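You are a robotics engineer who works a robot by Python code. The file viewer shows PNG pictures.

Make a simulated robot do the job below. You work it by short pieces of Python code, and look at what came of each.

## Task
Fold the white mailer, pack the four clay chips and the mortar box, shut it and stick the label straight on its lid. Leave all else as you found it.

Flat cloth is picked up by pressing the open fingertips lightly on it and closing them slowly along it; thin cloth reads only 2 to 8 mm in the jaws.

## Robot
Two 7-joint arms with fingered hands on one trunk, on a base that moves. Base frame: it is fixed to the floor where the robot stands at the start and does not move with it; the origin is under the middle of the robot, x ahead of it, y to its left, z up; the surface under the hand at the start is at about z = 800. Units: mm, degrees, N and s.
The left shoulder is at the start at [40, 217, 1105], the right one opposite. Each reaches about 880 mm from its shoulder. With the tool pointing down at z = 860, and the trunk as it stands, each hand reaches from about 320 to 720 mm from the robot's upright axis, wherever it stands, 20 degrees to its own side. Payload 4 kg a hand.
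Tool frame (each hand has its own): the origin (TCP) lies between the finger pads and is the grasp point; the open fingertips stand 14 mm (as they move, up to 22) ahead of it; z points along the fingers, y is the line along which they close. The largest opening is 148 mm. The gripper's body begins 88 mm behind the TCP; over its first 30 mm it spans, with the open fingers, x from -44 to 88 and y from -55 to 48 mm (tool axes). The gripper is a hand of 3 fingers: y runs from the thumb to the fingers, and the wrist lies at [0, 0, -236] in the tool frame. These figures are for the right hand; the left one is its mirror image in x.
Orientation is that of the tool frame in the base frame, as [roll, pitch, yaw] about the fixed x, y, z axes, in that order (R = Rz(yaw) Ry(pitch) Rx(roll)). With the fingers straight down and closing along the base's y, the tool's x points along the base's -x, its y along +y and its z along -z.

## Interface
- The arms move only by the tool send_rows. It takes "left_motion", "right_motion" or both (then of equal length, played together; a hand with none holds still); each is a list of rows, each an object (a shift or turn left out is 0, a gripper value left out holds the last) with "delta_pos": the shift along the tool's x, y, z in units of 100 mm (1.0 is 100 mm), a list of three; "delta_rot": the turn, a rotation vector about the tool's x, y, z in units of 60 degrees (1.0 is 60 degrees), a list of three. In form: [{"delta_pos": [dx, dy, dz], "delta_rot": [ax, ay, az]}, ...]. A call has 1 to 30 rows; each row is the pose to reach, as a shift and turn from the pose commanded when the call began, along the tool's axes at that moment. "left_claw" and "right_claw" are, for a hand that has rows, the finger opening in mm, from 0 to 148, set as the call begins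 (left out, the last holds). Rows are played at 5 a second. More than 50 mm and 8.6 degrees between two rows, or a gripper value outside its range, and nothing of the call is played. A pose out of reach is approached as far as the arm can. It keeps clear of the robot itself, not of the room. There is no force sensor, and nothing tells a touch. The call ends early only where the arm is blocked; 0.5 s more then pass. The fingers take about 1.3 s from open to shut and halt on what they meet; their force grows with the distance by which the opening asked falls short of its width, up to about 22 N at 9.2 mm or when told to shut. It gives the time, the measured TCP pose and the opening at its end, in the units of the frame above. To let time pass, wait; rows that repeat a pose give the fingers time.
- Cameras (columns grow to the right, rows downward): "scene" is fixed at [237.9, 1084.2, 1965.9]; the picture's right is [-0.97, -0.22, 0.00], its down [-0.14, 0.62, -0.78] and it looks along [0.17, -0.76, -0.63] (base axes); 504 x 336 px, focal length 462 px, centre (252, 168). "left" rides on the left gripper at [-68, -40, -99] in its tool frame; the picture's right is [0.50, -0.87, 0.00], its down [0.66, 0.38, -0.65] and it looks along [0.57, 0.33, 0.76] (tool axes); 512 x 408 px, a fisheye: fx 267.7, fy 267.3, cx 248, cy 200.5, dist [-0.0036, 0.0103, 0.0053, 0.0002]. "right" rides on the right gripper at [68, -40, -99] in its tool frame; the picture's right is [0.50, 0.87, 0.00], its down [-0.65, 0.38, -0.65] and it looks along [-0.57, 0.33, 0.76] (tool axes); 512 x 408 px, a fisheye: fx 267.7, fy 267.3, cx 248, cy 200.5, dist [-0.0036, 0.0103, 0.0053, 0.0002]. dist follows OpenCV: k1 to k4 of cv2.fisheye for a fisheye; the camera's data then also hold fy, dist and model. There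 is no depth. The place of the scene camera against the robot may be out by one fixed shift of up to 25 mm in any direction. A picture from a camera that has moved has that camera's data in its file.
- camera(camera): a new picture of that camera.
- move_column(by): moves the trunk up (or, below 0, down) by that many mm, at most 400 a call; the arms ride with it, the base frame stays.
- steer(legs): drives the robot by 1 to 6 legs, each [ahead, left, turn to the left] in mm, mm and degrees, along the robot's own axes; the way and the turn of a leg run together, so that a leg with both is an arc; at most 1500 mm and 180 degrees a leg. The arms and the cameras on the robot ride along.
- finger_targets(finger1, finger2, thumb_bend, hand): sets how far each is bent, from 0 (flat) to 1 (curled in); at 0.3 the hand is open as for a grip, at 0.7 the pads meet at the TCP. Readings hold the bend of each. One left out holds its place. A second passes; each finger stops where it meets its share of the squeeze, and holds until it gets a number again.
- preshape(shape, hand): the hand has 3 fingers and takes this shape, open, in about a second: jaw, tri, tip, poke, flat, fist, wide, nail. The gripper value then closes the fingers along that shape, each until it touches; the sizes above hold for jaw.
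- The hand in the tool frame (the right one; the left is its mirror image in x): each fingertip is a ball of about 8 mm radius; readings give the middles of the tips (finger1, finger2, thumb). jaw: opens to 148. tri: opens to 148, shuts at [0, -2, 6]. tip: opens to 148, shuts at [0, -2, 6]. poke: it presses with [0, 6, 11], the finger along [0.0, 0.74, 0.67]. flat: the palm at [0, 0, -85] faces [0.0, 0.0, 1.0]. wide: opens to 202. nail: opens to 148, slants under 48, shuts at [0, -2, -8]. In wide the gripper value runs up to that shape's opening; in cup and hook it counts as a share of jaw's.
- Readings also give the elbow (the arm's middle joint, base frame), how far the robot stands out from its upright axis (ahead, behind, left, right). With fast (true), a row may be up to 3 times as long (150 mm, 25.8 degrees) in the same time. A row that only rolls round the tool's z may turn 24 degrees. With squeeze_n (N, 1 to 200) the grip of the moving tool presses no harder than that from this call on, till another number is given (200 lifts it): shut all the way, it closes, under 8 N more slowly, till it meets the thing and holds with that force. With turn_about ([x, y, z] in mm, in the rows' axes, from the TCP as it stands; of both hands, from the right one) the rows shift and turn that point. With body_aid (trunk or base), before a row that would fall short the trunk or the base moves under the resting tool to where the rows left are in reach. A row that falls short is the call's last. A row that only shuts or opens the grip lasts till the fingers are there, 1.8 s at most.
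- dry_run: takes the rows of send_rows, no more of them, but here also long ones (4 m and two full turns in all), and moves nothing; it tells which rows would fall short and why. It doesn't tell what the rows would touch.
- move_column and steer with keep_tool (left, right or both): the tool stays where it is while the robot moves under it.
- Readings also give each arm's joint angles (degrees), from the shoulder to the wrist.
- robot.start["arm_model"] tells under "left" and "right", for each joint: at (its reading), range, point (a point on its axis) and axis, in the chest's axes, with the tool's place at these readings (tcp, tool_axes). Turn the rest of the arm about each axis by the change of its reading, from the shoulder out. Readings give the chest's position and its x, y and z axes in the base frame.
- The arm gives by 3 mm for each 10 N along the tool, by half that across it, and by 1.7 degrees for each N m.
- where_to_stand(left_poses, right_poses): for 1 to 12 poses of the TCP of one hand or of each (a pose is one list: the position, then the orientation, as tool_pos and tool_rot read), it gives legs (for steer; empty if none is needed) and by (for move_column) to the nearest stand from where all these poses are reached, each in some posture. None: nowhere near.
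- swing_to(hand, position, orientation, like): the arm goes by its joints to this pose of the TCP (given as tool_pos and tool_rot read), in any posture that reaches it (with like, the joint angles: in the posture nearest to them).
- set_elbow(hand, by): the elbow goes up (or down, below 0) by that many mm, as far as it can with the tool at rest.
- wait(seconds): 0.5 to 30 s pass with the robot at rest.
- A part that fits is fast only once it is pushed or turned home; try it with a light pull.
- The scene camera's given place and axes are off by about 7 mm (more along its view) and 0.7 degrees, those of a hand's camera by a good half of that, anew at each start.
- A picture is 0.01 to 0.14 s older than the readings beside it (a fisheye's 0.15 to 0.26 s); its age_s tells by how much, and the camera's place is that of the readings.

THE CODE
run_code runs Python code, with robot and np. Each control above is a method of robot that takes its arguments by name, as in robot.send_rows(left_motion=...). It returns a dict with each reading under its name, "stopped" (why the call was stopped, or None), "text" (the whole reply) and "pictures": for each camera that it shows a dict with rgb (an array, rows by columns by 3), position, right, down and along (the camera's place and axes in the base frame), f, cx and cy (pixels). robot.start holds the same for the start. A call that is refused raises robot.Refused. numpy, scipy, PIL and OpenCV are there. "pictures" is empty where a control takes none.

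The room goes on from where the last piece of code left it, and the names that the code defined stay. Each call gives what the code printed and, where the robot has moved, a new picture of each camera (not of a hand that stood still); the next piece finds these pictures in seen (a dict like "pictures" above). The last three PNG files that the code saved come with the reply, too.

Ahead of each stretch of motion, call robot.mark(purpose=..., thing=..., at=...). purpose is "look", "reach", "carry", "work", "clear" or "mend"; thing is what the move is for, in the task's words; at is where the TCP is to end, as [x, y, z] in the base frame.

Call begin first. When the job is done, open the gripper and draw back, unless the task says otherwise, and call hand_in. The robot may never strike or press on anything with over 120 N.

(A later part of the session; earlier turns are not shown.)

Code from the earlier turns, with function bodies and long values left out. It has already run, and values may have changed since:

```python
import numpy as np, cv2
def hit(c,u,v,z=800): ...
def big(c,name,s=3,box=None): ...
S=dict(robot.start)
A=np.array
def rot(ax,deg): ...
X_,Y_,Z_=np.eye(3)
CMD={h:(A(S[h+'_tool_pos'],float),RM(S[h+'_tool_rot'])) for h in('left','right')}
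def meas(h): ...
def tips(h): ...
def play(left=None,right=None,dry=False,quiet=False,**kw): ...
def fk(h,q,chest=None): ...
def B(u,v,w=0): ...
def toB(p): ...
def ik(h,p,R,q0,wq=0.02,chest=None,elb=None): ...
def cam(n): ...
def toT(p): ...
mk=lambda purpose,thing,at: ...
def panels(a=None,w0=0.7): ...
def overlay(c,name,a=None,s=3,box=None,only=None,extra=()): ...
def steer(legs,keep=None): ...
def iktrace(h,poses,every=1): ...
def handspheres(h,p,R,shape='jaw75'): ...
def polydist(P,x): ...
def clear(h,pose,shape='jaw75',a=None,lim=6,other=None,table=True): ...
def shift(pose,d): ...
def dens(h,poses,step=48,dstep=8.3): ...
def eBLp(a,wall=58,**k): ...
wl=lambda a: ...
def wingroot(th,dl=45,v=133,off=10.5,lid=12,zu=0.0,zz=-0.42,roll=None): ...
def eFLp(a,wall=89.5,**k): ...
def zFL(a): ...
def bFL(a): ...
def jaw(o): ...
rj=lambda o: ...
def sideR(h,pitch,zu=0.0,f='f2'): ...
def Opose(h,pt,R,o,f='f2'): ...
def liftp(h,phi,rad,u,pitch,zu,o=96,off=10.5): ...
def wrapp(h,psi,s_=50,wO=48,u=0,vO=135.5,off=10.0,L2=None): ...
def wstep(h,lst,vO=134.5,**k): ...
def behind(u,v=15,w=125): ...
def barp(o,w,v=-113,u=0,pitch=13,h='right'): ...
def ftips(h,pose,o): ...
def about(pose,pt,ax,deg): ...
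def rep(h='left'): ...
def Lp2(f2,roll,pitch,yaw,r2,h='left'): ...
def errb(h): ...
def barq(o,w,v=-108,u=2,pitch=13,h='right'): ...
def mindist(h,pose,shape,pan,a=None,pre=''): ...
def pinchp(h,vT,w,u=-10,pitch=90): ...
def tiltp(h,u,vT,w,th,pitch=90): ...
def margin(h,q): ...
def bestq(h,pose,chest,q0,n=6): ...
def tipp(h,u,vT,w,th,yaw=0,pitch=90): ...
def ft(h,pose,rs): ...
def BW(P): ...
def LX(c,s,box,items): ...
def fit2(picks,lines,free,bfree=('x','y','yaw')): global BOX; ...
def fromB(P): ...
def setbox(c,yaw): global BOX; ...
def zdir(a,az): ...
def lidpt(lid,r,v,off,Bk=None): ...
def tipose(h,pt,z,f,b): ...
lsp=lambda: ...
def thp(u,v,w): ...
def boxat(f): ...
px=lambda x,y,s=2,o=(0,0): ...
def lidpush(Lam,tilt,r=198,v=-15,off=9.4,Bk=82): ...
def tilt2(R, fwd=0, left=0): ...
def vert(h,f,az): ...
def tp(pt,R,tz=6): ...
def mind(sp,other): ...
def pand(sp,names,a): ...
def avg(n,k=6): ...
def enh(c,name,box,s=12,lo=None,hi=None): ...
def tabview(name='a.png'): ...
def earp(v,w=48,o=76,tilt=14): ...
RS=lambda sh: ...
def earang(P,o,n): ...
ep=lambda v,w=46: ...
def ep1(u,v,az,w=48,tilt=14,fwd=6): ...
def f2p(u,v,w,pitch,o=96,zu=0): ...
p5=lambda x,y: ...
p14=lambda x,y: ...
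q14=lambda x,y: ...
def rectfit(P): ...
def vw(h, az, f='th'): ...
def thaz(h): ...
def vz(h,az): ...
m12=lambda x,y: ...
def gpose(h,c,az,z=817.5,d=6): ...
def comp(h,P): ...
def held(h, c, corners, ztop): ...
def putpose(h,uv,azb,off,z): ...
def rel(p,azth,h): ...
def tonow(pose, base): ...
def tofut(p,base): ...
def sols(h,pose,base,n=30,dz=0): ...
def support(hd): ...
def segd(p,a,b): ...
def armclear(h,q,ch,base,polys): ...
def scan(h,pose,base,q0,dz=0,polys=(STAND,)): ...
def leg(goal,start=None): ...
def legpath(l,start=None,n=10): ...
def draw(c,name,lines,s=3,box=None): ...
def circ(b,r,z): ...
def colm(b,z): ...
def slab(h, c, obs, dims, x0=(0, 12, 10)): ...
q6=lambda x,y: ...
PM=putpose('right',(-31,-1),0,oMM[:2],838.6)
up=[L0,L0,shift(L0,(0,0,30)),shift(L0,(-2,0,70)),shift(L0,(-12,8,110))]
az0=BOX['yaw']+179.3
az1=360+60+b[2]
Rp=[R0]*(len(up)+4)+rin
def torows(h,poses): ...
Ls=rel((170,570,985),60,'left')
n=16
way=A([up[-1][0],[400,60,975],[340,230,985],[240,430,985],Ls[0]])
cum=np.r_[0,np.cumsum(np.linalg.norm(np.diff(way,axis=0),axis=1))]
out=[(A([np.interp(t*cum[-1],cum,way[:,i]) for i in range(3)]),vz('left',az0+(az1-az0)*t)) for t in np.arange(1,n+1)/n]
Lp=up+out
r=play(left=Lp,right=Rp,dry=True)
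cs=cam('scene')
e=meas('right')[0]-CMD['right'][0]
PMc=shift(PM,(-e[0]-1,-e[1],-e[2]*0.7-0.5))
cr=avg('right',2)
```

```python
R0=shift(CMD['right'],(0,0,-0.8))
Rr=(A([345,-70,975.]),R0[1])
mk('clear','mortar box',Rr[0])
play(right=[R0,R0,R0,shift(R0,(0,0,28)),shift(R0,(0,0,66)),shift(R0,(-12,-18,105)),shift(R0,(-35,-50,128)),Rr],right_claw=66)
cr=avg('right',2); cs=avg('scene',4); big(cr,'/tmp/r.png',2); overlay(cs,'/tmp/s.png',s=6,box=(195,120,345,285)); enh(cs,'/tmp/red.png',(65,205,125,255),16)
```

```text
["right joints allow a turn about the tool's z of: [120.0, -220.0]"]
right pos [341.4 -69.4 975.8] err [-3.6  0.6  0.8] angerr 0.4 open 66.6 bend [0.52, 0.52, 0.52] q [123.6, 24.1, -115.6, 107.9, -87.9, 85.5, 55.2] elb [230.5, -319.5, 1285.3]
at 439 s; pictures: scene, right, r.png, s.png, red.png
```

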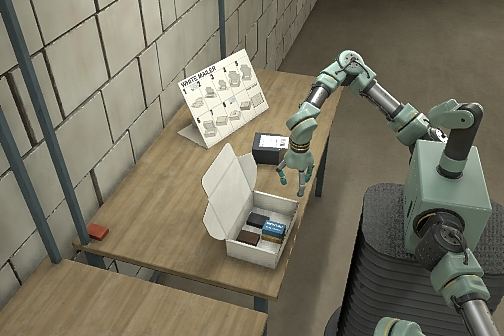

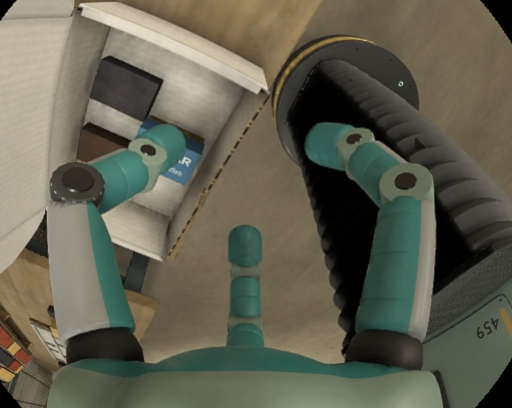

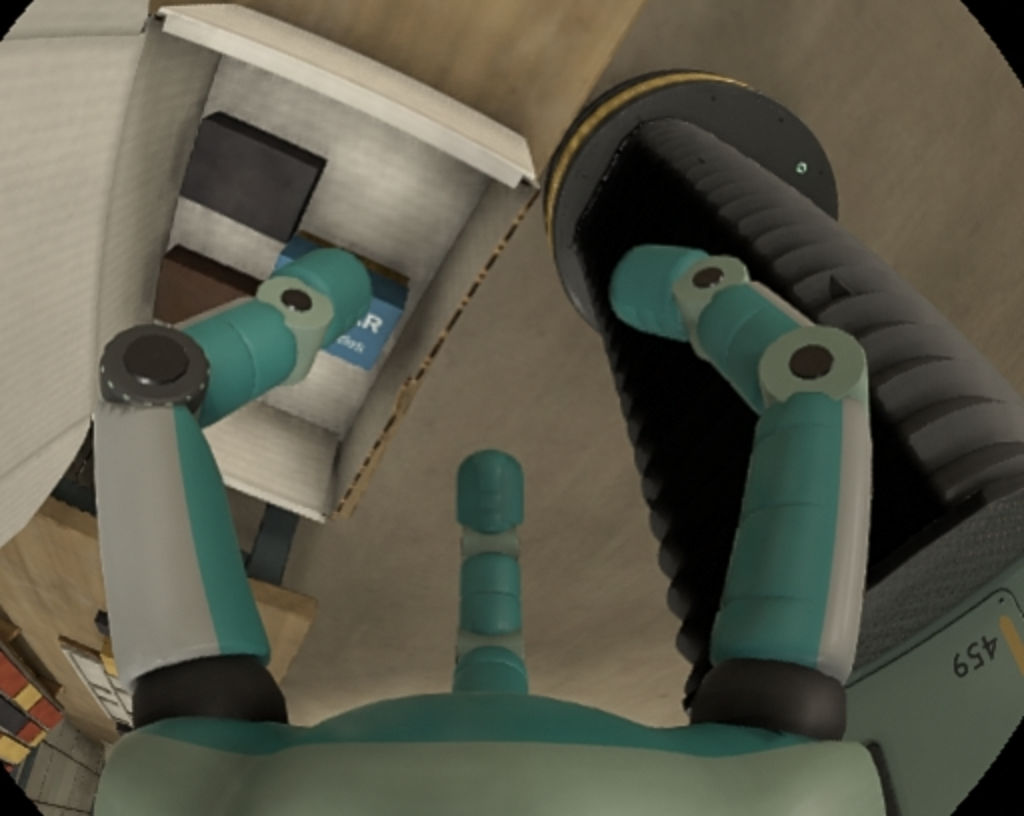

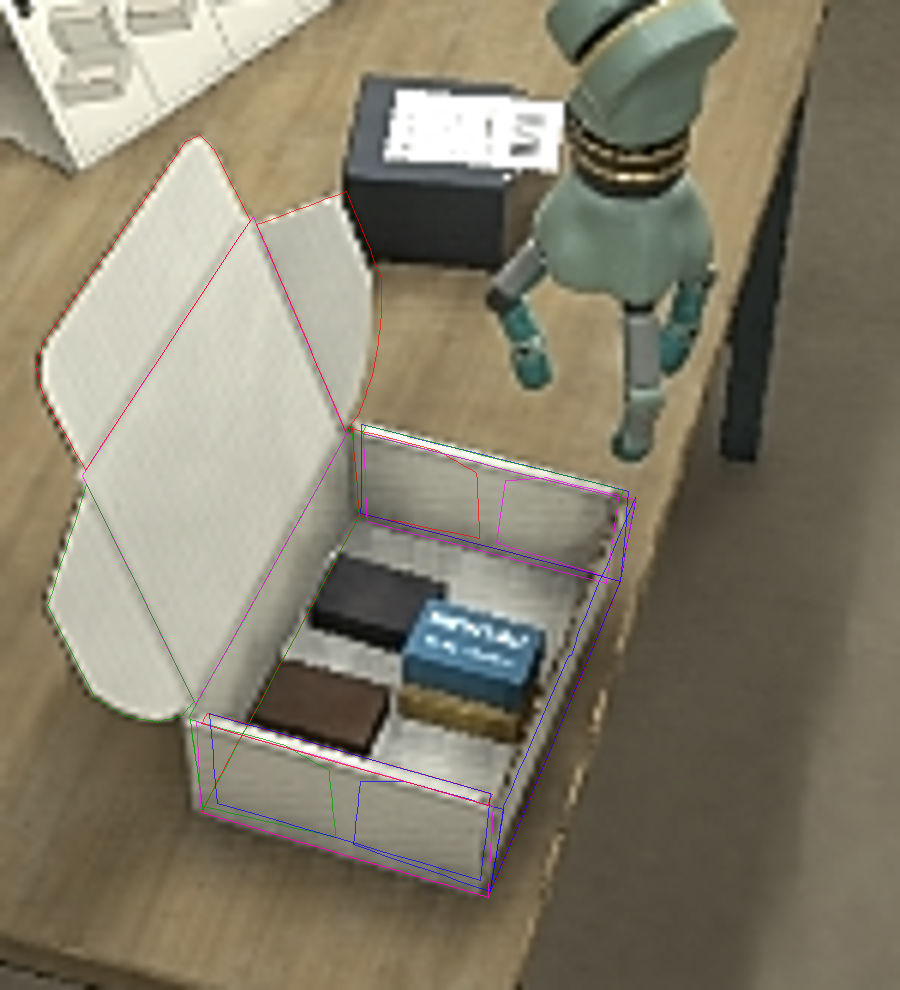

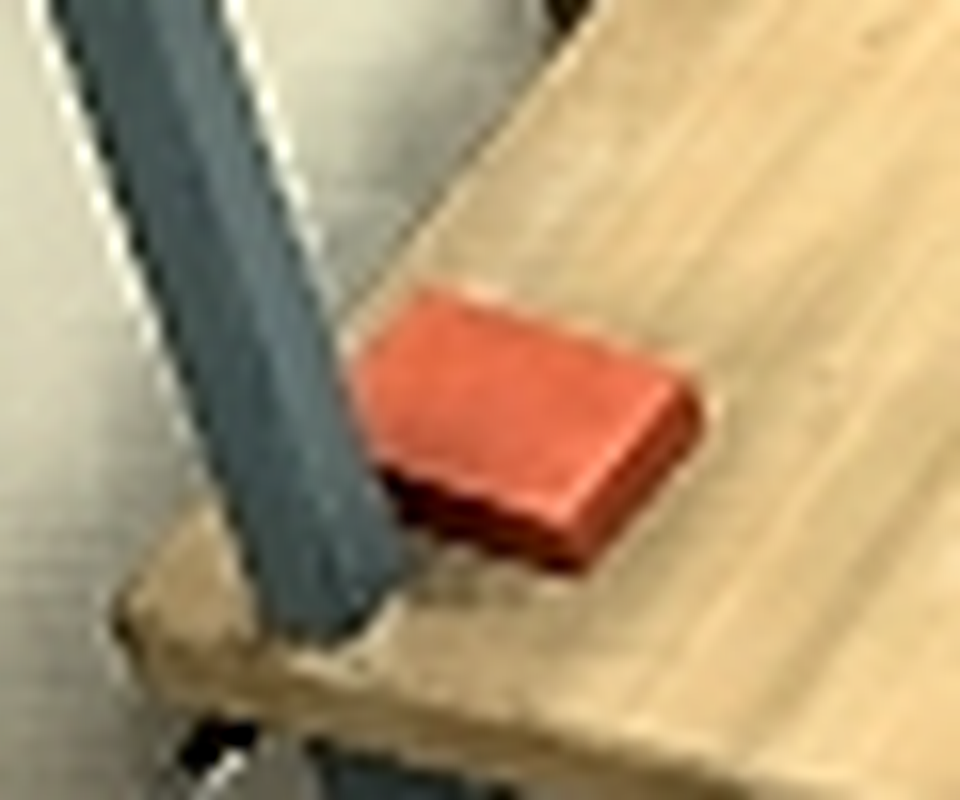

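```python
o=(65,205)
P=A([hit(cs,*px(*q,16,o),820) for q in[(428,288),(690,375),(562,515)]]); print(P,(P[0]+P[2])/2,np.linalg.norm(P[0]-P[1]),np.linalg.norm(P[2]-P[1]),np.degrees(np.arctan2(*(P[0]-P[1])[1::-1])))
print('post',[hit(cs,*px(*q,16,o),799.5) for q in[(402,582),(335,645),(272,628)]],'table corner',hit(cs,*px(115,610,16,o),799.5))
cl=cam('left')
print('legs',[hit(cl,u,v,0) for u,v in[(262,135),(272,135),(286,105),(294,104)]])
big(cl,'/tmp/l.png',4,(200,80,400,330))
cRd=A([989,141.]); azR=-7
def pinchR(c,az,tilt,z=811.5,du=-8,r=32):
    # thumb toward az, hand leaning back by tilt; the two finger tips' line passes du from the chip centre
    R=rot(rot(Z_,az)@Y_,-tilt)@vz('left',az); a=np.radians(az); m=A([c[0]+du*np.cos(a),c[1]+du*np.sin(a),z])
    return (m-R@A([0,r/2,6]),R)
W=[BW(panels()[n][0]) for n in('lid','tuck','wL')]
for hd,y in[(-50,60),(-55,80),(-60,100),(-60,150),(-66,120),(-72,80)]:
    x=593.3+(-269.5-support(hd)-28+(y+24.8)*0.0802)/0.9968; bb=(x,y,hd)
    print(np.round(bb),'leg %.0f'%(np.hypot(385-x,205-y)-278))
    for nm,P in(('pinch',pinchR(cRd,azR,28)),('up',pinchR(cRd-A([110,-5]),azR,0))):
        Pn=tonow(P,bb); q,e,m=bestq('left',Pn,None,A([70,100,-70,40,-110,90,-10.])); print('  ',nm,'e%.1f'%e,q,'elb',tofut(fk('left',q)[2][3],bb),'clr %.0f'%armclear('left',q,None,bb,W))
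```

```text
[[1018.7  112.6  820. ]
 [ 952.1  123.9  820. ]
 [ 959.9  166.5  820. ]] [989.3 139.5 820. ] 67.59031636758297 43.339258876818405 -9.624336771882982
post [array([996.8, 174.9, 799.5]), array([1002. ,  193.9,  799.5]), array([1017.1,  192.5,  799.5])] table corner [1051.6  195.1  799.5]
legs [array([380.5, 220.5,   0. ]), array([419.6, 243.6,   0. ]), array([391.7, 398.8,   0. ]), array([418.4, 421.1,   0. ])]
[ 52.  60. -50.] leg 85
   pinch e0.0 [  79.5   57.2  -86.6   22.2 -109.2   64.5   -8.2] elb [ 608.   195.1 1066.1] clr 19
   up e0.2 [  83.5   53.6  -91.3   15.2 -116.5  101.9  -27.2] elb [ 609.4  170.7 1076.9] clr 7
[ 59.  80. -55.] leg 71
   pinch e0.0 [  77.6   69.   -86.6   38.9 -114.    64.4    3.9] elb [ 619.9  241.2 1072.1] clr 41
   up e0.0 [  76.4   67.2  -76.1   36.7 -127.4  104.8  -16. ] elb [ 621.5  230.5 1071.9] clr 36
[ 67. 100. -60.] leg 57
   pinch e0.0 [  85.4   77.8 -102.    48.9 -109.8   60.6   13. ] elb [ 632.5  265.3 1089.6] clr 64
   up e0.0 [  70.6   76.3  -72.7   47.3 -124.9  103.7   -9. ] elb [ 632.9  259.5 1074.8] clr 51
[ 71. 150. -60.] leg 41
   pinch e0.0 [  84.3   73.1  -99.2   48.7 -114.5   63.1   17.6] elb [ 642.   286.  1086.2] clr 78
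   up e0.0 [  72.4   71.3  -72.1   46.7 -128.4  105.5   -5.6] elb [ 641.8  278.3 1069.8] clr 64
[ 78. 120. -66.] leg 41
   pinch e0.0 [  71.    87.7  -86.1   58.1 -115.8   62.1   18.9] elb [ 644.3  287.8 1091.7] clr 76
   up e0.0 [  60.5   86.6  -68.7   56.8 -117.4   98.9   -1.5] elb [ 646.   281.9 1089.1] clr 71
[ 86.  80. -72.] leg 46
   pinch e0.0 [ 52.9 101.5 -83.9  63.4 -97.7  48.5  20. ] elb [ 643.8  259.6 1132.7] clr 82
   up e0.0 [ 53.6 101.3 -79.3  62.6 -96.3  84.5  -0.3] elb [ 644.4  258.  1133.8] clr 81
at 439 s; pictures: l.png
```

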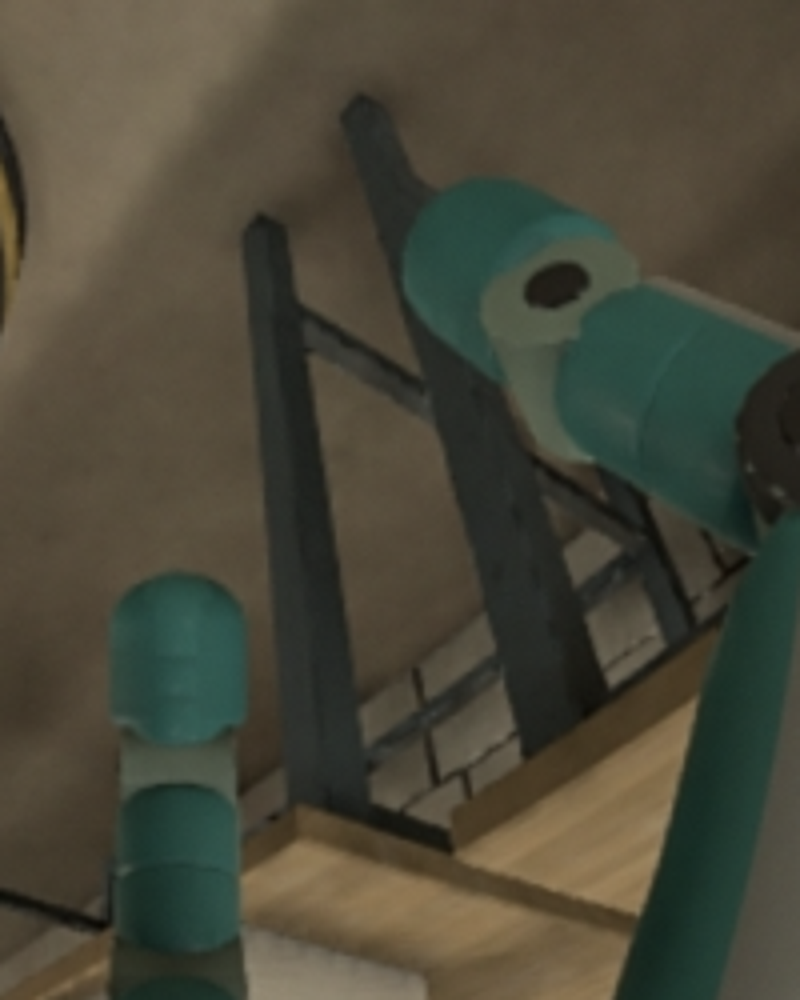

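```python
l=leg((64,122,-60)); print(l)
ok=True
for bb in legpath(l):
    hp=tofut(meas('left')[0],bb); hr=tofut(meas('right')[0],bb); g=-269.5-toT(A([bb[0],bb[1],0]))[0]-support(bb[2]); ok&=g>25
    print(np.round(bb),'gap %.0f'%g,hp,hr,'%.0f'%min(polydist(w,hp) for w in W),'%.0f'%min(polydist(BW(panels()[n][0]),hr) for n in('wR','lid')))
if ok:
    mk('reach','red clay chip',(975,141,818))
    steer([l])
    for h in CMD: CMD[h]=meas(h)
    cl=avg('left',2); cs=cam('scene'); big(cs,'/tmp/s.png',2); big(cl,'/tmp/l.png',2)
```

```text
[93.4, 176.1, -59.8]
[-98.  21.  -0.] gap 189 [ 75.8 598.1 983.7] [341.4 -69.4 975.8] 642 178
[-87.  38.  -6.] gap 184 [145.3 594.  983.7] [339.9 -97.6 975.8] 588 168
[-75.  54. -12.] gap 165 [213.9 582.6 983.7] [ 335.4 -125.5  975.8] 533 164
[-62.  69. -18.] gap 145 [281.  564.1 983.7] [ 328.1 -152.7  975.8] 476 167
[-47.  82. -24.] gap 126 [345.8 538.8 983.7] [ 317.9 -179.1  975.8] 419 177
[-30.  93. -30.] gap 108 [407.6 506.8 983.7] [ 305.1 -204.2  975.8] 362 193
[-13. 103. -36.] gap 90 [465.8 468.6 983.7] [ 289.7 -227.9  975.8] 305 214
[  5. 111. -42.] gap 74 [519.6 424.5 983.7] [ 272.  -249.8  975.8] 249 237
[ 25. 116. -48.] gap 59 [568.6 375.1 983.7] [ 252.  -269.8  975.8] 194 263
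[ 44. 120. -54.] gap 45 [612.1 320.8 983.7] [ 230.1 -287.6  975.8] 143 290
[ 64. 122. -60.] gap 33 [649.8 262.3 983.7] [ 206.5 -303.   975.8] 104 318
base [ 57.4 117.9 -62.2] None
left pos [648.6 228.6 983.8] err [ 7.7 -4.8 -1.2] angerr 0.2 open 63.6 bend [0.53, 0.53, 0.53] q [102.4, 112.8, -72.9, 116.4, -152.6, 161.0, -6.1] elb [523.0, 444.5, 1088.4]
right pos [ 183.3 -316.   975.6] err [-1.4 -0.3  0.6] angerr 0.1 open 66.6 bend [0.52, 0.52, 0.52] q [123.6, 24.1, -115.7, 107.9, -88.0, 85.5, 55.2] elb [-90.8, -335.4, 1286.7]
at 442 s; pictures: scene, right, left, s.png, l.png
```

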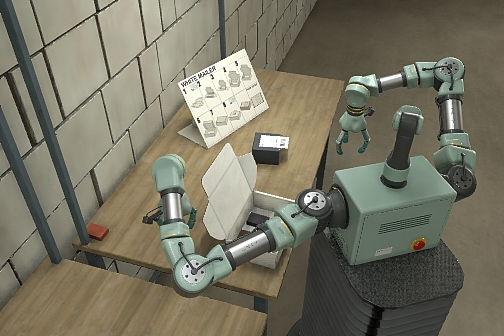

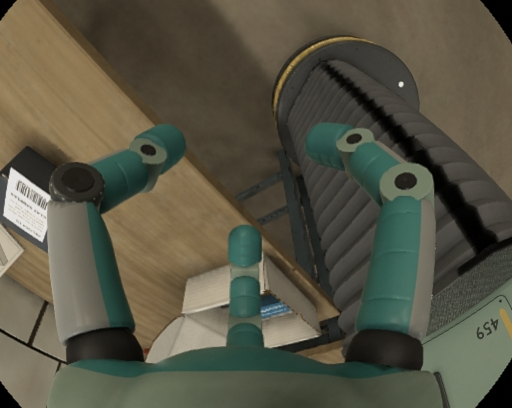

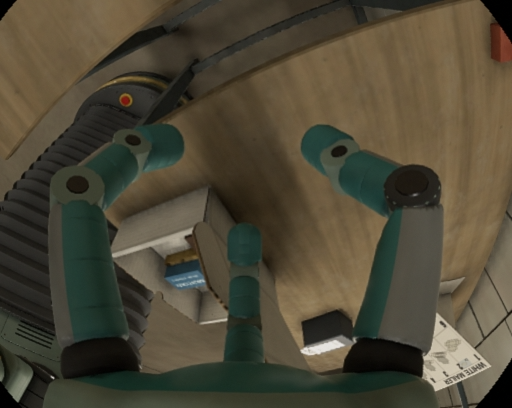

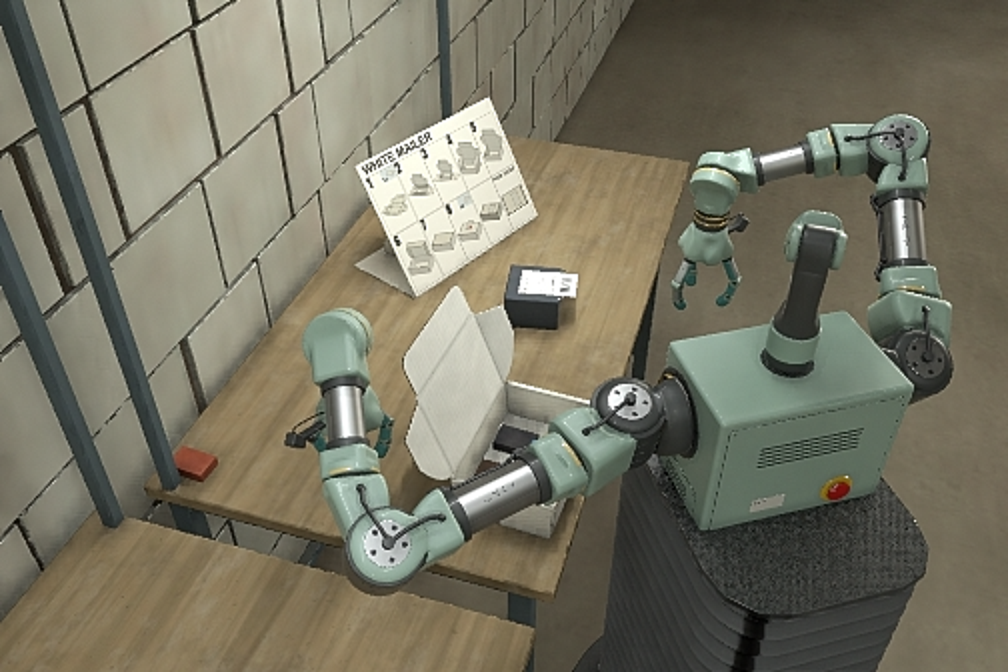

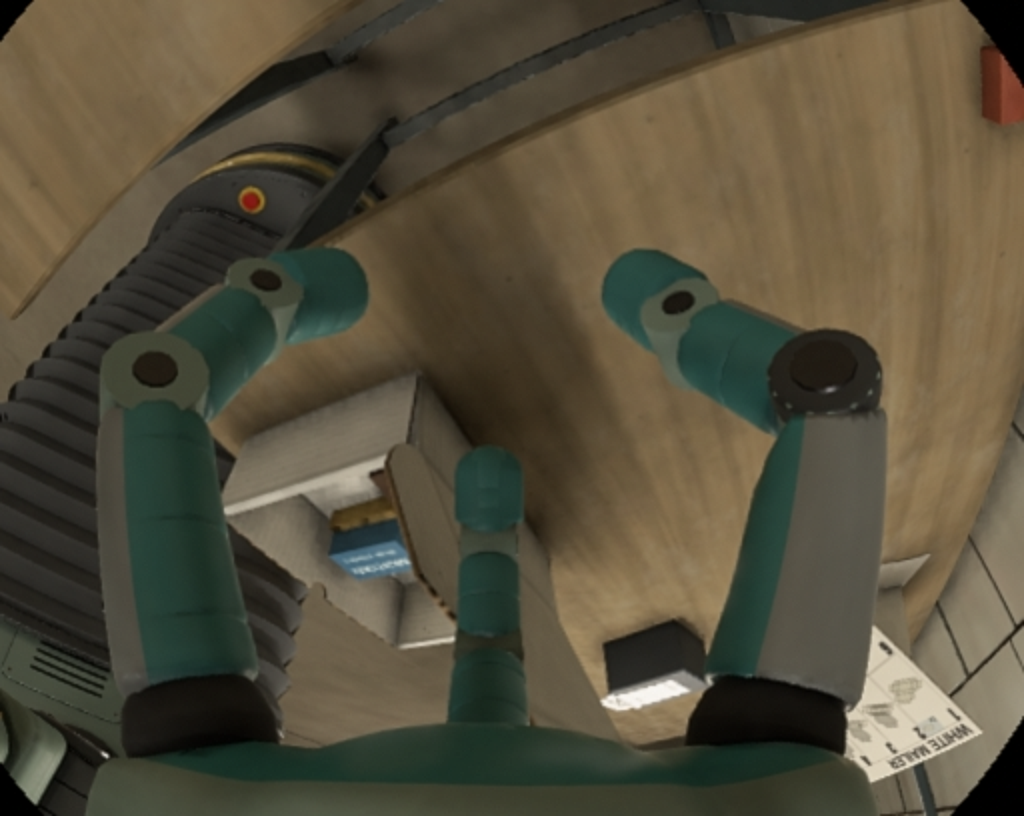

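```python
cRd=A([989.3,139.5]); azR=-9.6
POST=A([[997,173],[1021,171],[1023,195],[999,197]])
def postclr(pose,shape='jaw76'):
    sp=handspheres('left',*pose,shape); PW=np.c_[POST,np.zeros(4)]
    d=min((polydist(PW,A([c[0],c[1],0.]))-r,n) for n,c,r in sp); w=min((440-toT(c)[0]-r,n) for n,c,r in sp); t=min((c[2]-r-799.5,n) for n,c,r in sp)
    return 'post %.0f %s wall %.0f %s table %.0f %s'%(*d,*w,*t)
PP=pinchR(cRd,azR,42,z=813.5,du=-15,r=35); print(PP[0],postclr(PP),postclr(PP,'jaw45'))
ax=A([np.cos(np.radians(azR)),np.sin(np.radians(azR)),0])
Hv=shift(PP,-45*ax+A([0,0,35]))
path=dens('left',[(A([790,205,945.]),pinchR(cRd,-4,20)[1]),Hv],step=45)
q=A(S['left_joint angles'],float); b=S['robot x, y, heading']
for P in path+[PP]:
    q,e,pts=ik('left',*P,q,0.05); print(P[0],'e%.1f'%e,q,'elb',pts[3],'clr %.0f'%armclear('left',q,None,b,W),clear('left',P,'jaw76',lim=25,table=False),postclr(P))
play(left=path+[PP],dry=True); overlay(cl,'/tmp/l.png',s=2)
```

```text
[983.4 140.5 829.7] post 12 f1tip wall 18 thtip table 2 f1tip post 9 f1tip wall 30 thtip table 7 f1tip
[684.  222.7 974.1] e0.0 [ 107.5  110.5  -79.2  113.5 -154.5  153.8   -3.7] elb [ 536.7  436.4 1078.2] clr 131  post 245 th1 wall 298 th1 table 158 f1tip
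[719.3 216.8 964.4] e0.0 [ 112.4  109.5  -85.2  110.9 -155.4  145.6   -1.2] elb [ 542.9  428.5 1069.6] clr 124  post 214 th1 wall 267 th1 table 146 f1tip
[754.6 210.9 954.7] e0.0 [ 116.9  108.7  -91.4  108.  -155.6  136.6    1.7] elb [ 548.2  421.2 1062.3] clr 119  post 183 th1 wall 236 th1 table 135 f1tip
[790. 205. 945.] e0.0 [ 120.9  107.9  -97.4  104.9 -155.4  126.9    5. ] elb [ 553.   414.2 1056.4] clr 115  post 152 th1 wall 206 th1 table 124 f1tip
[827.3 190.8 924.9] e0.0 [ 125.7  107.2 -106.7  101.5 -153.6  113.2   10.7] elb [ 558.2  405.8 1049. ] clr 107  post 118 th1 wall 172 th1 table 102 f1tip
[864.5 176.5 904.8] e0.0 [ 129.7  106.1 -115.9   97.3 -152.    99.1   16.5] elb [ 564.2  396.5 1044.9] clr 97  post 82 thtip wall 135 thtip table 80 f1tip
[901.8 162.3 884.8] e0.0 [ 133.3  104.1 -125.8   91.9 -150.1   84.3   23.1] elb [ 572.2  385.  1045.5] clr 89  post 49 thtip wall 99 thtip table 58 f1tip
[939.  148.  864.7] e0.0 [ 136.3  100.5 -137.4   85.  -147.3   67.7   32. ] elb [ 583.6  369.1 1054.3] clr 87  post 29 thtip wall 63 thtip table 37 f1tip
[983.4 140.5 829.7] e0.1 [ 120.4   87.1 -144.    68.6 -126.7   42.8   43.6] elb [ 612.2  316.7 1100.7] clr 93  post 12 f1tip wall 18 thtip table 2 f1tip
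every row is in reach
left fingertips at the last pose, as now bent (base frame): [[976.0, 176.0, 813.0], [964.0, 107.0, 813.0], [1013.0, 134.0, 853.0]]
at 442 s; pictures: scene, l.png
```

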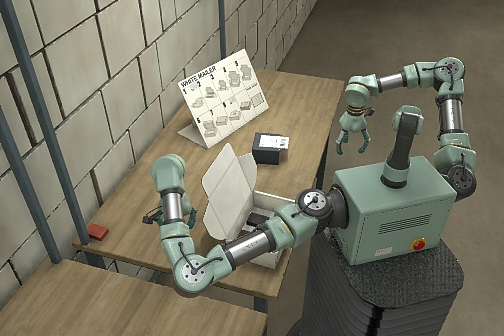

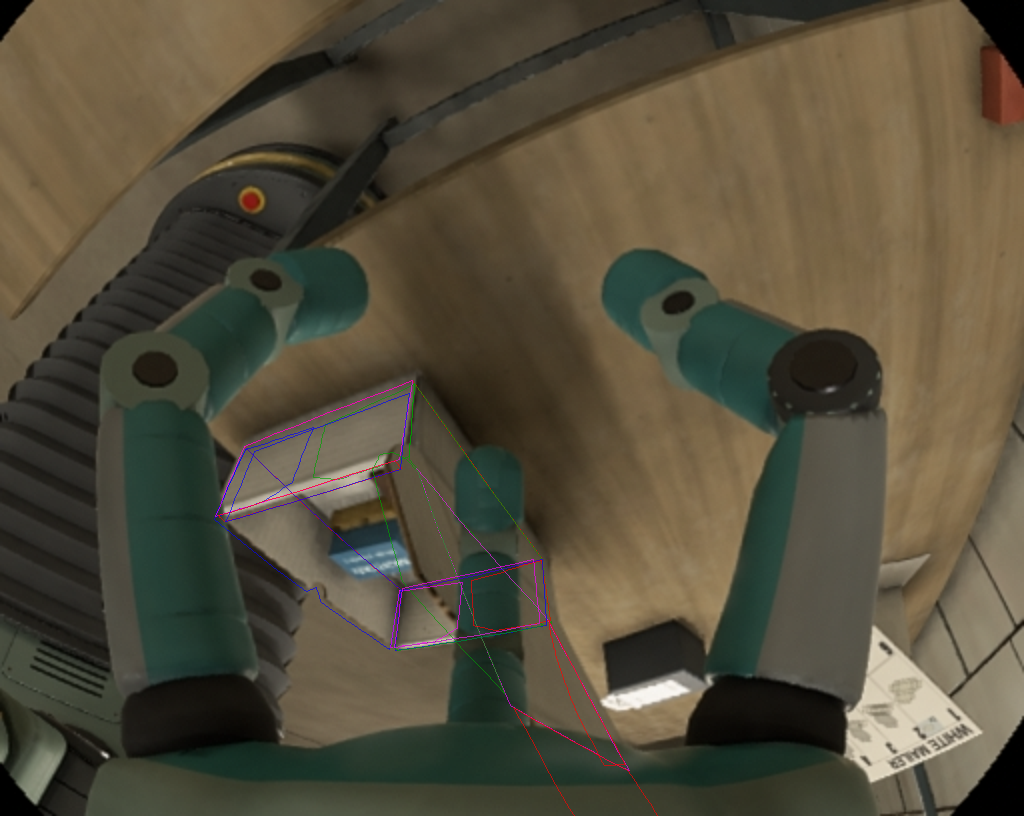

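```python
mk('reach','red clay chip',PP[0])
play(left=path,left_claw=74)
cl=avg('left',3); cs=avg('scene',3); big(cl,'/tmp/l.png',2); big(cs,'/tmp/s.png',6,(50,130,230,290))
```

```text
["left joints allow a turn about the tool's z of: [210.0, -160.0]"]
left pos [937.4 150.2 867. ] err [-1.6  2.2  2.3] angerr 0.1 open 73.1 bend [0.5, 0.5, 0.5] q [109.9, 98.9, -117.1, 86.4, -142.9, 62.2, 37.9] elb [580.6, 373.5, 1084.0]
at 444 s; pictures: scene, left, l.png, s.png
```

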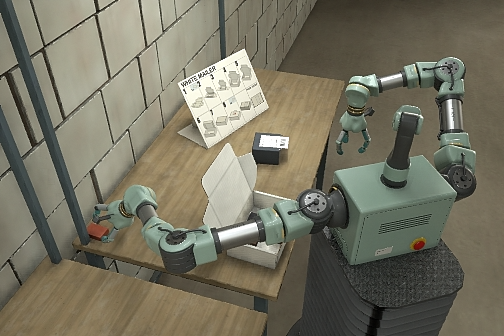

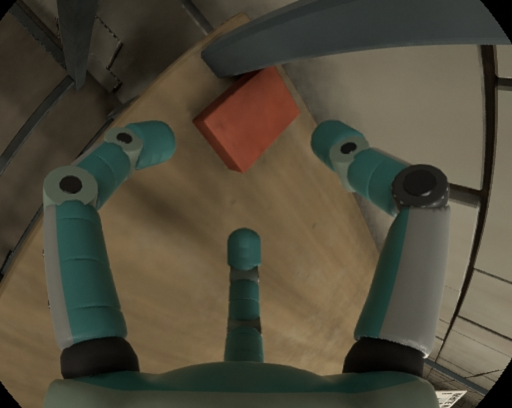

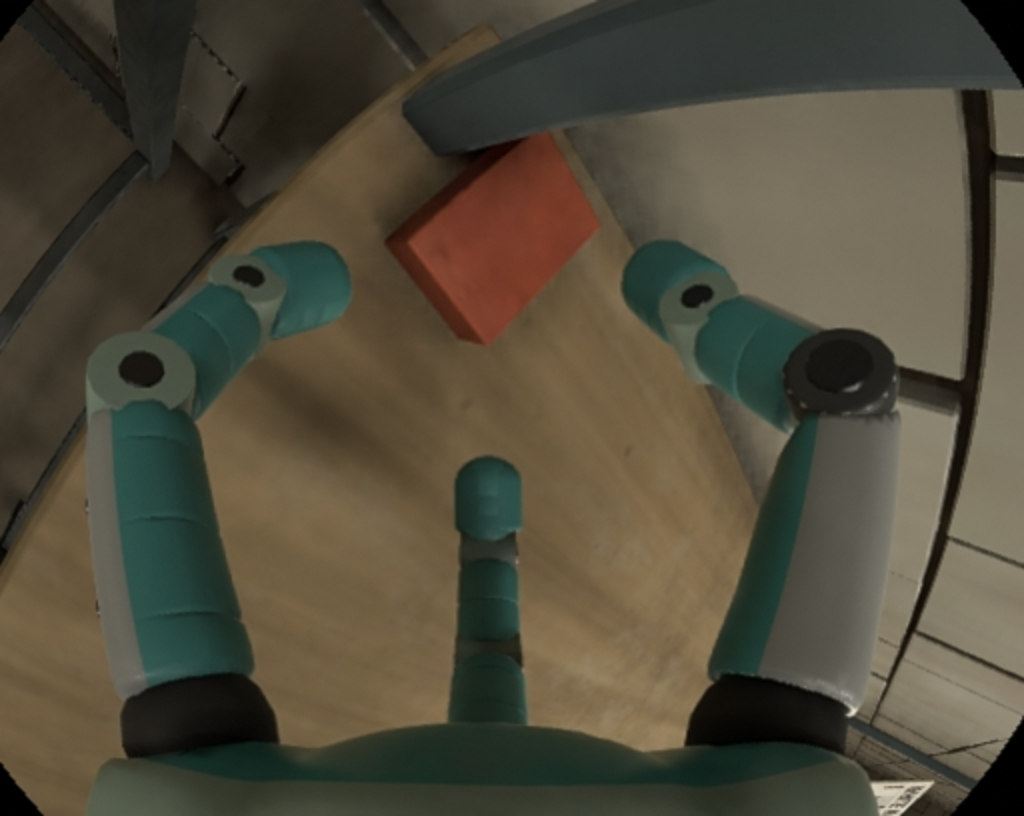

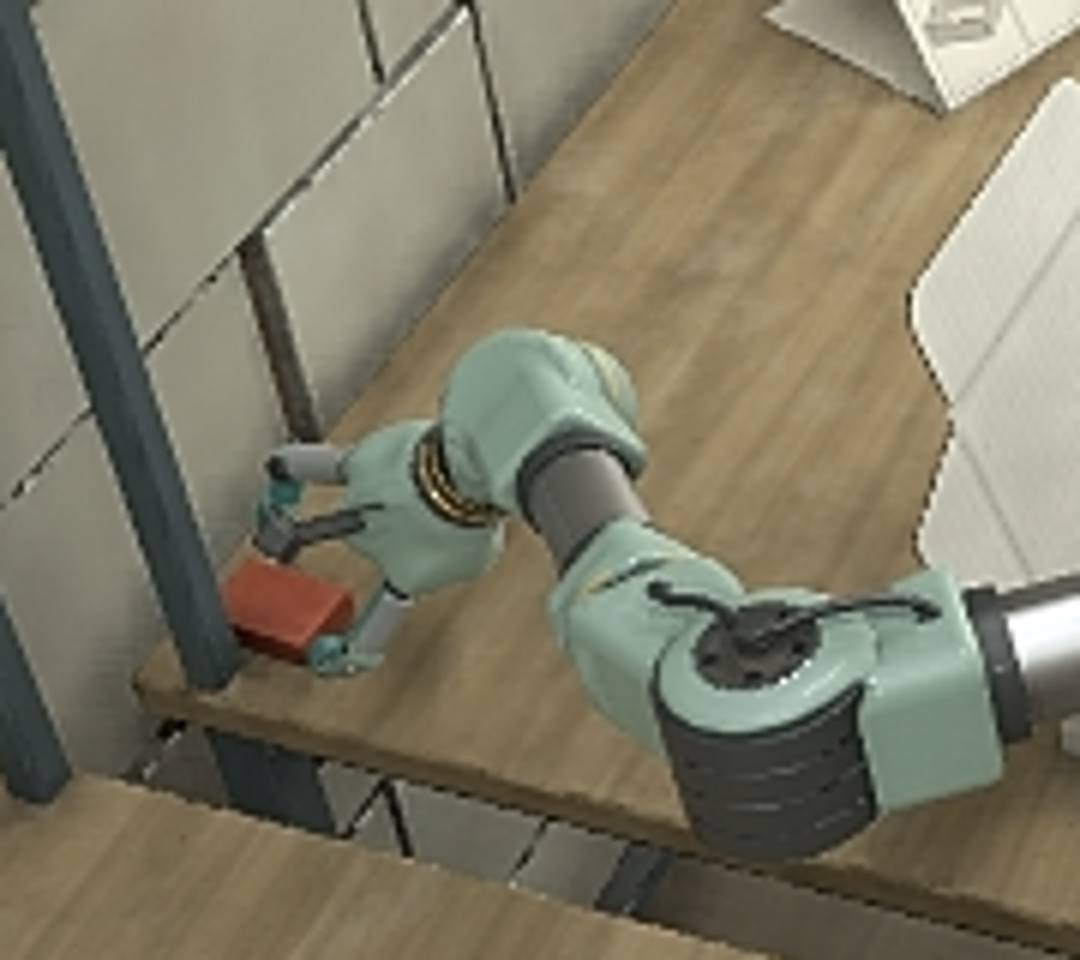

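```python
enh(cl,'/tmp/l.png',(180,35,320,185),7)
print('top',A([hit(cl,*px(*q),819.5) for q in[(405,238),(486,345),(600,222)]]))
print('bot',A([hit(cl,*px(*q),799.5) for q in[(385,243),(460,338)]]))
print('post',A([hit(cl,*px(*q),799.5) for q in[(402,110),(438,155),(408,98)]]),'back edge',A([hit(cl,*px(*q),799.5) for q in[(492,25),(570,140),(630,238)]]))
```

```text
top [[ 967.   172.7  819.5]
 [ 959.8  125.8  819.5]
 [1029.4  115.1  819.5]]
bot [[967.6 170.3 799.5]
 [960.6 124.  799.5]]
post [[1006.9  197.3  799.5]
 [1005.1  176.3  799.5]
 [1012.   198.9  799.5]] back edge [[1062.8  197.2  799.5]
 [1058.   138.   799.5]
 [1054.    80.4  799.5]]
at 444 s; pictures: l.png
```

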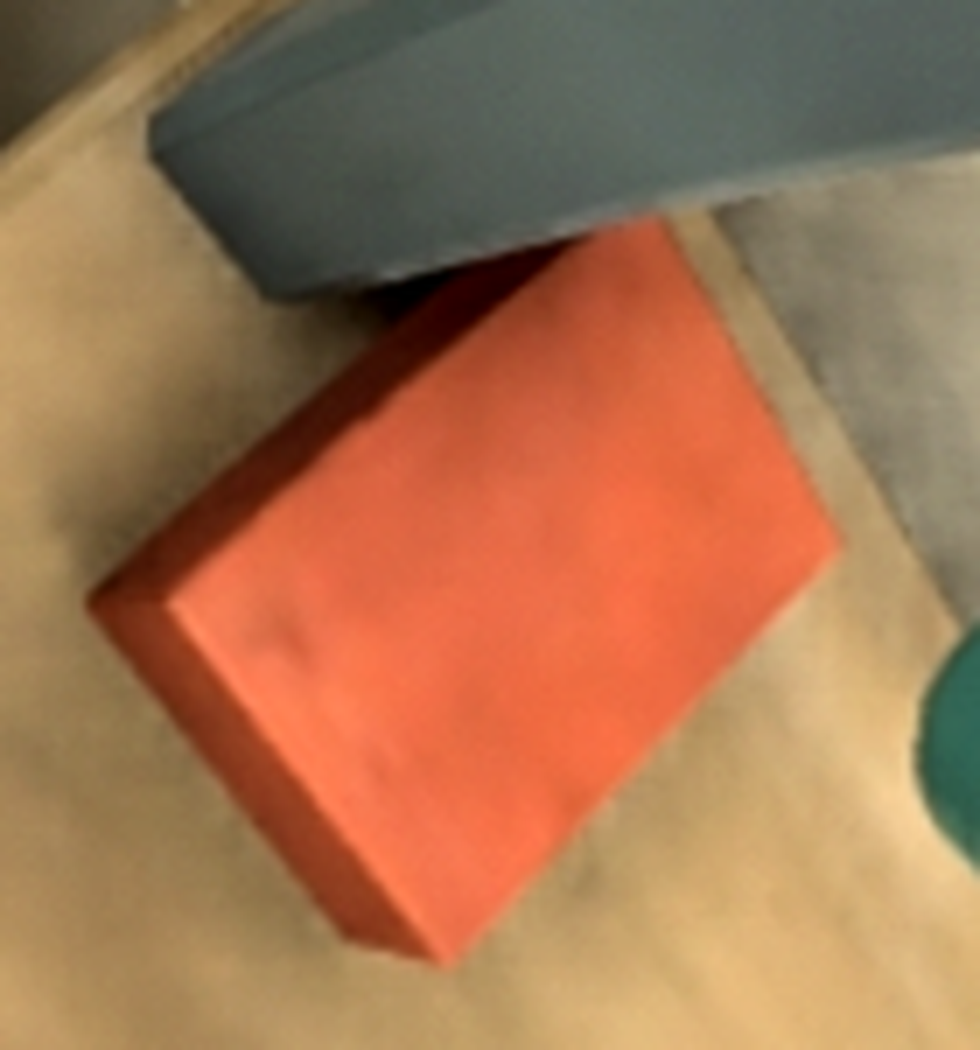

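```python
cRd=A([996.3,145.5]); azR=-8.7; POST=A([[1003,177],[1027,175],[1029,199],[1005,200]])
ax=A([np.cos(np.radians(azR)),np.sin(np.radians(azR)),0])
PP=pinchR(cRd,azR,42,z=816.5,du=-17,r=35); print(PP[0],postclr(PP),postclr(PP,'jaw45'))
e=meas('left')[0]-CMD['left'][0]
PPc=shift(PP,-e)
path=[shift(PPc,-28*ax+A([0,0,10])),shift(PPc,-9*ax+A([0,0,2])),PPc]
play(left=path)
print(tips('left'))
cl=avg('left',2); big(cl,'/tmp/l.png',2)
```

```text
[988.4 146.7 832.7] post 14 f1tip wall 14 thtip table 5 f1tip post 10 f1tip wall 25 thtip table 10 f1tip
["left joints allow a turn about the tool's z of: [210.0, -130.0]"]
left pos [987.4 143.5 828.5] err [-2.6 -1.  -1.8] angerr 0.2 open 73.2 bend [0.5, 0.5, 0.5] q [104.5, 88.2, -126.2, 68.1, -127.9, 44.0, 42.6] elb [607.4, 318.5, 1096.7]
[[ 981.3  183.5  809.2]
 [ 969.6  106.8  809.1]
 [1024.8  137.6  854.6]]
at 446 s; pictures: scene, left, l.png
```

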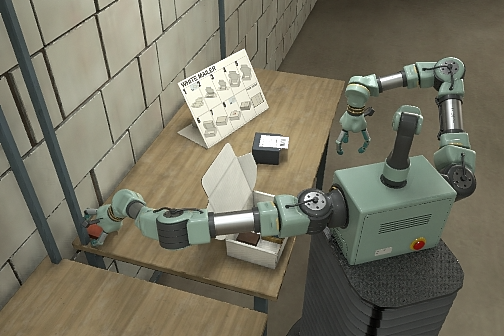

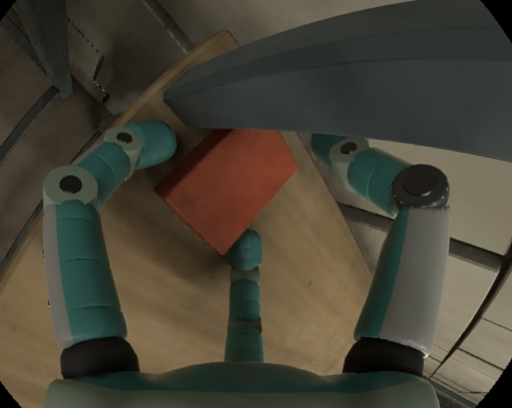

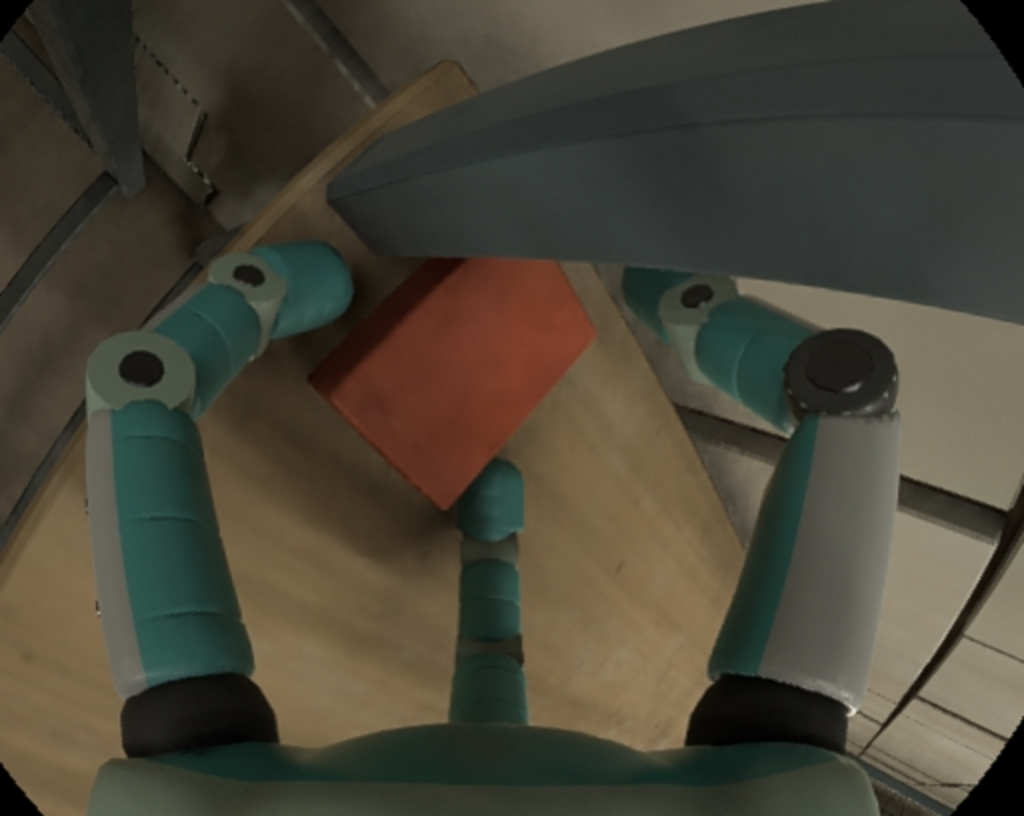

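```python
for z in(819,821): 
    P=A([hit(cl,*px(*q),z) for q in[(325,392),(446,511),(597,336)]]); print(P,(P[0]+P[2])/2,np.linalg.norm(P[0]-P[1]),np.linalg.norm(P[2]-P[1]))
P1=shift(CMD['left'],(0,3,0.8))
play(left=[P1]*6,left_claw=0,squeeze_n=12)
print(tips('left'))
cl=avg('left',2); big(cl,'/tmp/l.png',2)
```

```text
[[ 965.1  171.6  819. ]
 [ 957.6  123.2  819. ]
 [1026.1  112.6  819. ]] [995.6 142.1 819. ] 48.946711816138276 69.25921242622107
[[ 965.1  172.4  821. ]
 [ 957.8  124.9  821. ]
 [1025.   114.5  821. ]] [995.  143.5 821. ] 48.07299307334439 68.02290727389034
["left joints allow a turn about the tool's z of: [210.0, -130.0]"]
left pos [987.9 146.5 831.1] err [-2.1 -1.  -0. ] angerr 0.2 open 42.3 bend [0.56, 0.53, 0.63] q [104.7, 88.5, -125.9, 67.9, -127.5, 44.2, 41.7] elb [611.6, 319.2, 1097.7]
[[ 984.3  177.9  815.3]
 [ 972.   113.9  813.2]
 [1008.2  143.7  842.2]]
at 448 s; pictures: scene, left, l.png
```

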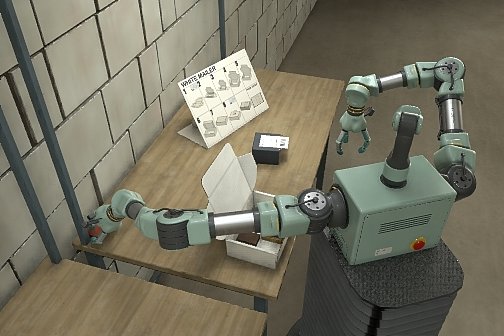

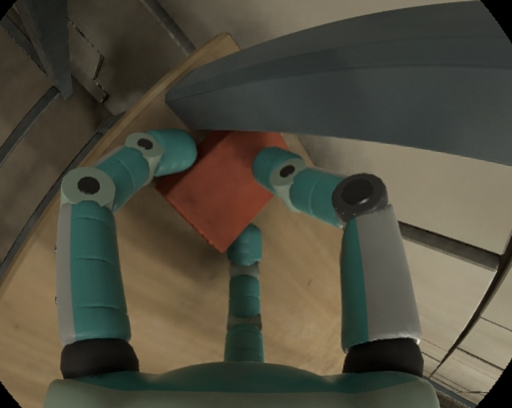

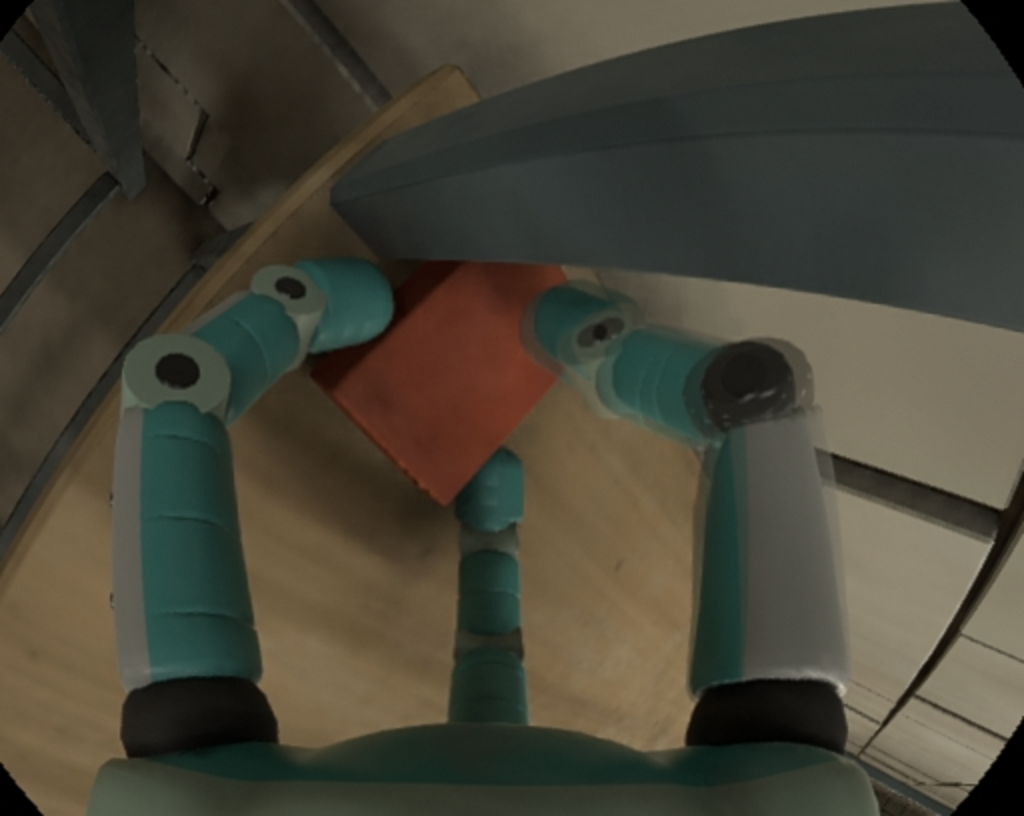

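```python
cl=cam('left'); big(cl,'/tmp/l0.png',2)
mk('carry','red clay chip',B(36,44,40))
P0=CMD['left']
play(left=[P0,P0,shift(P0,(-6,0.5,0)),shift(P0,(-20,1,0)),shift(P0,(-40,1,0))])
print(tips('left'))
cl=cam('left'); big(cl,'/tmp/l.png',2)
```

```text
["left joints allow a turn about the tool's z of: [220.0, -130.0]"]
left pos [948.1 147.  832.7] err [-1.9 -1.5  1.6] angerr 0.3 open 17.7 bend [0.58, 0.55, 0.82] q [105.7, 95.0, -122.3, 81.6, -141.0, 53.0, 47.3] elb [593.3, 352.9, 1090.5]
[[945.6 175.  820.1]
 [935.4 117.7 817.7]
 [948.8 147.3 830.5]]
at 451 s; pictures: scene, left, l0.png, l.png
```

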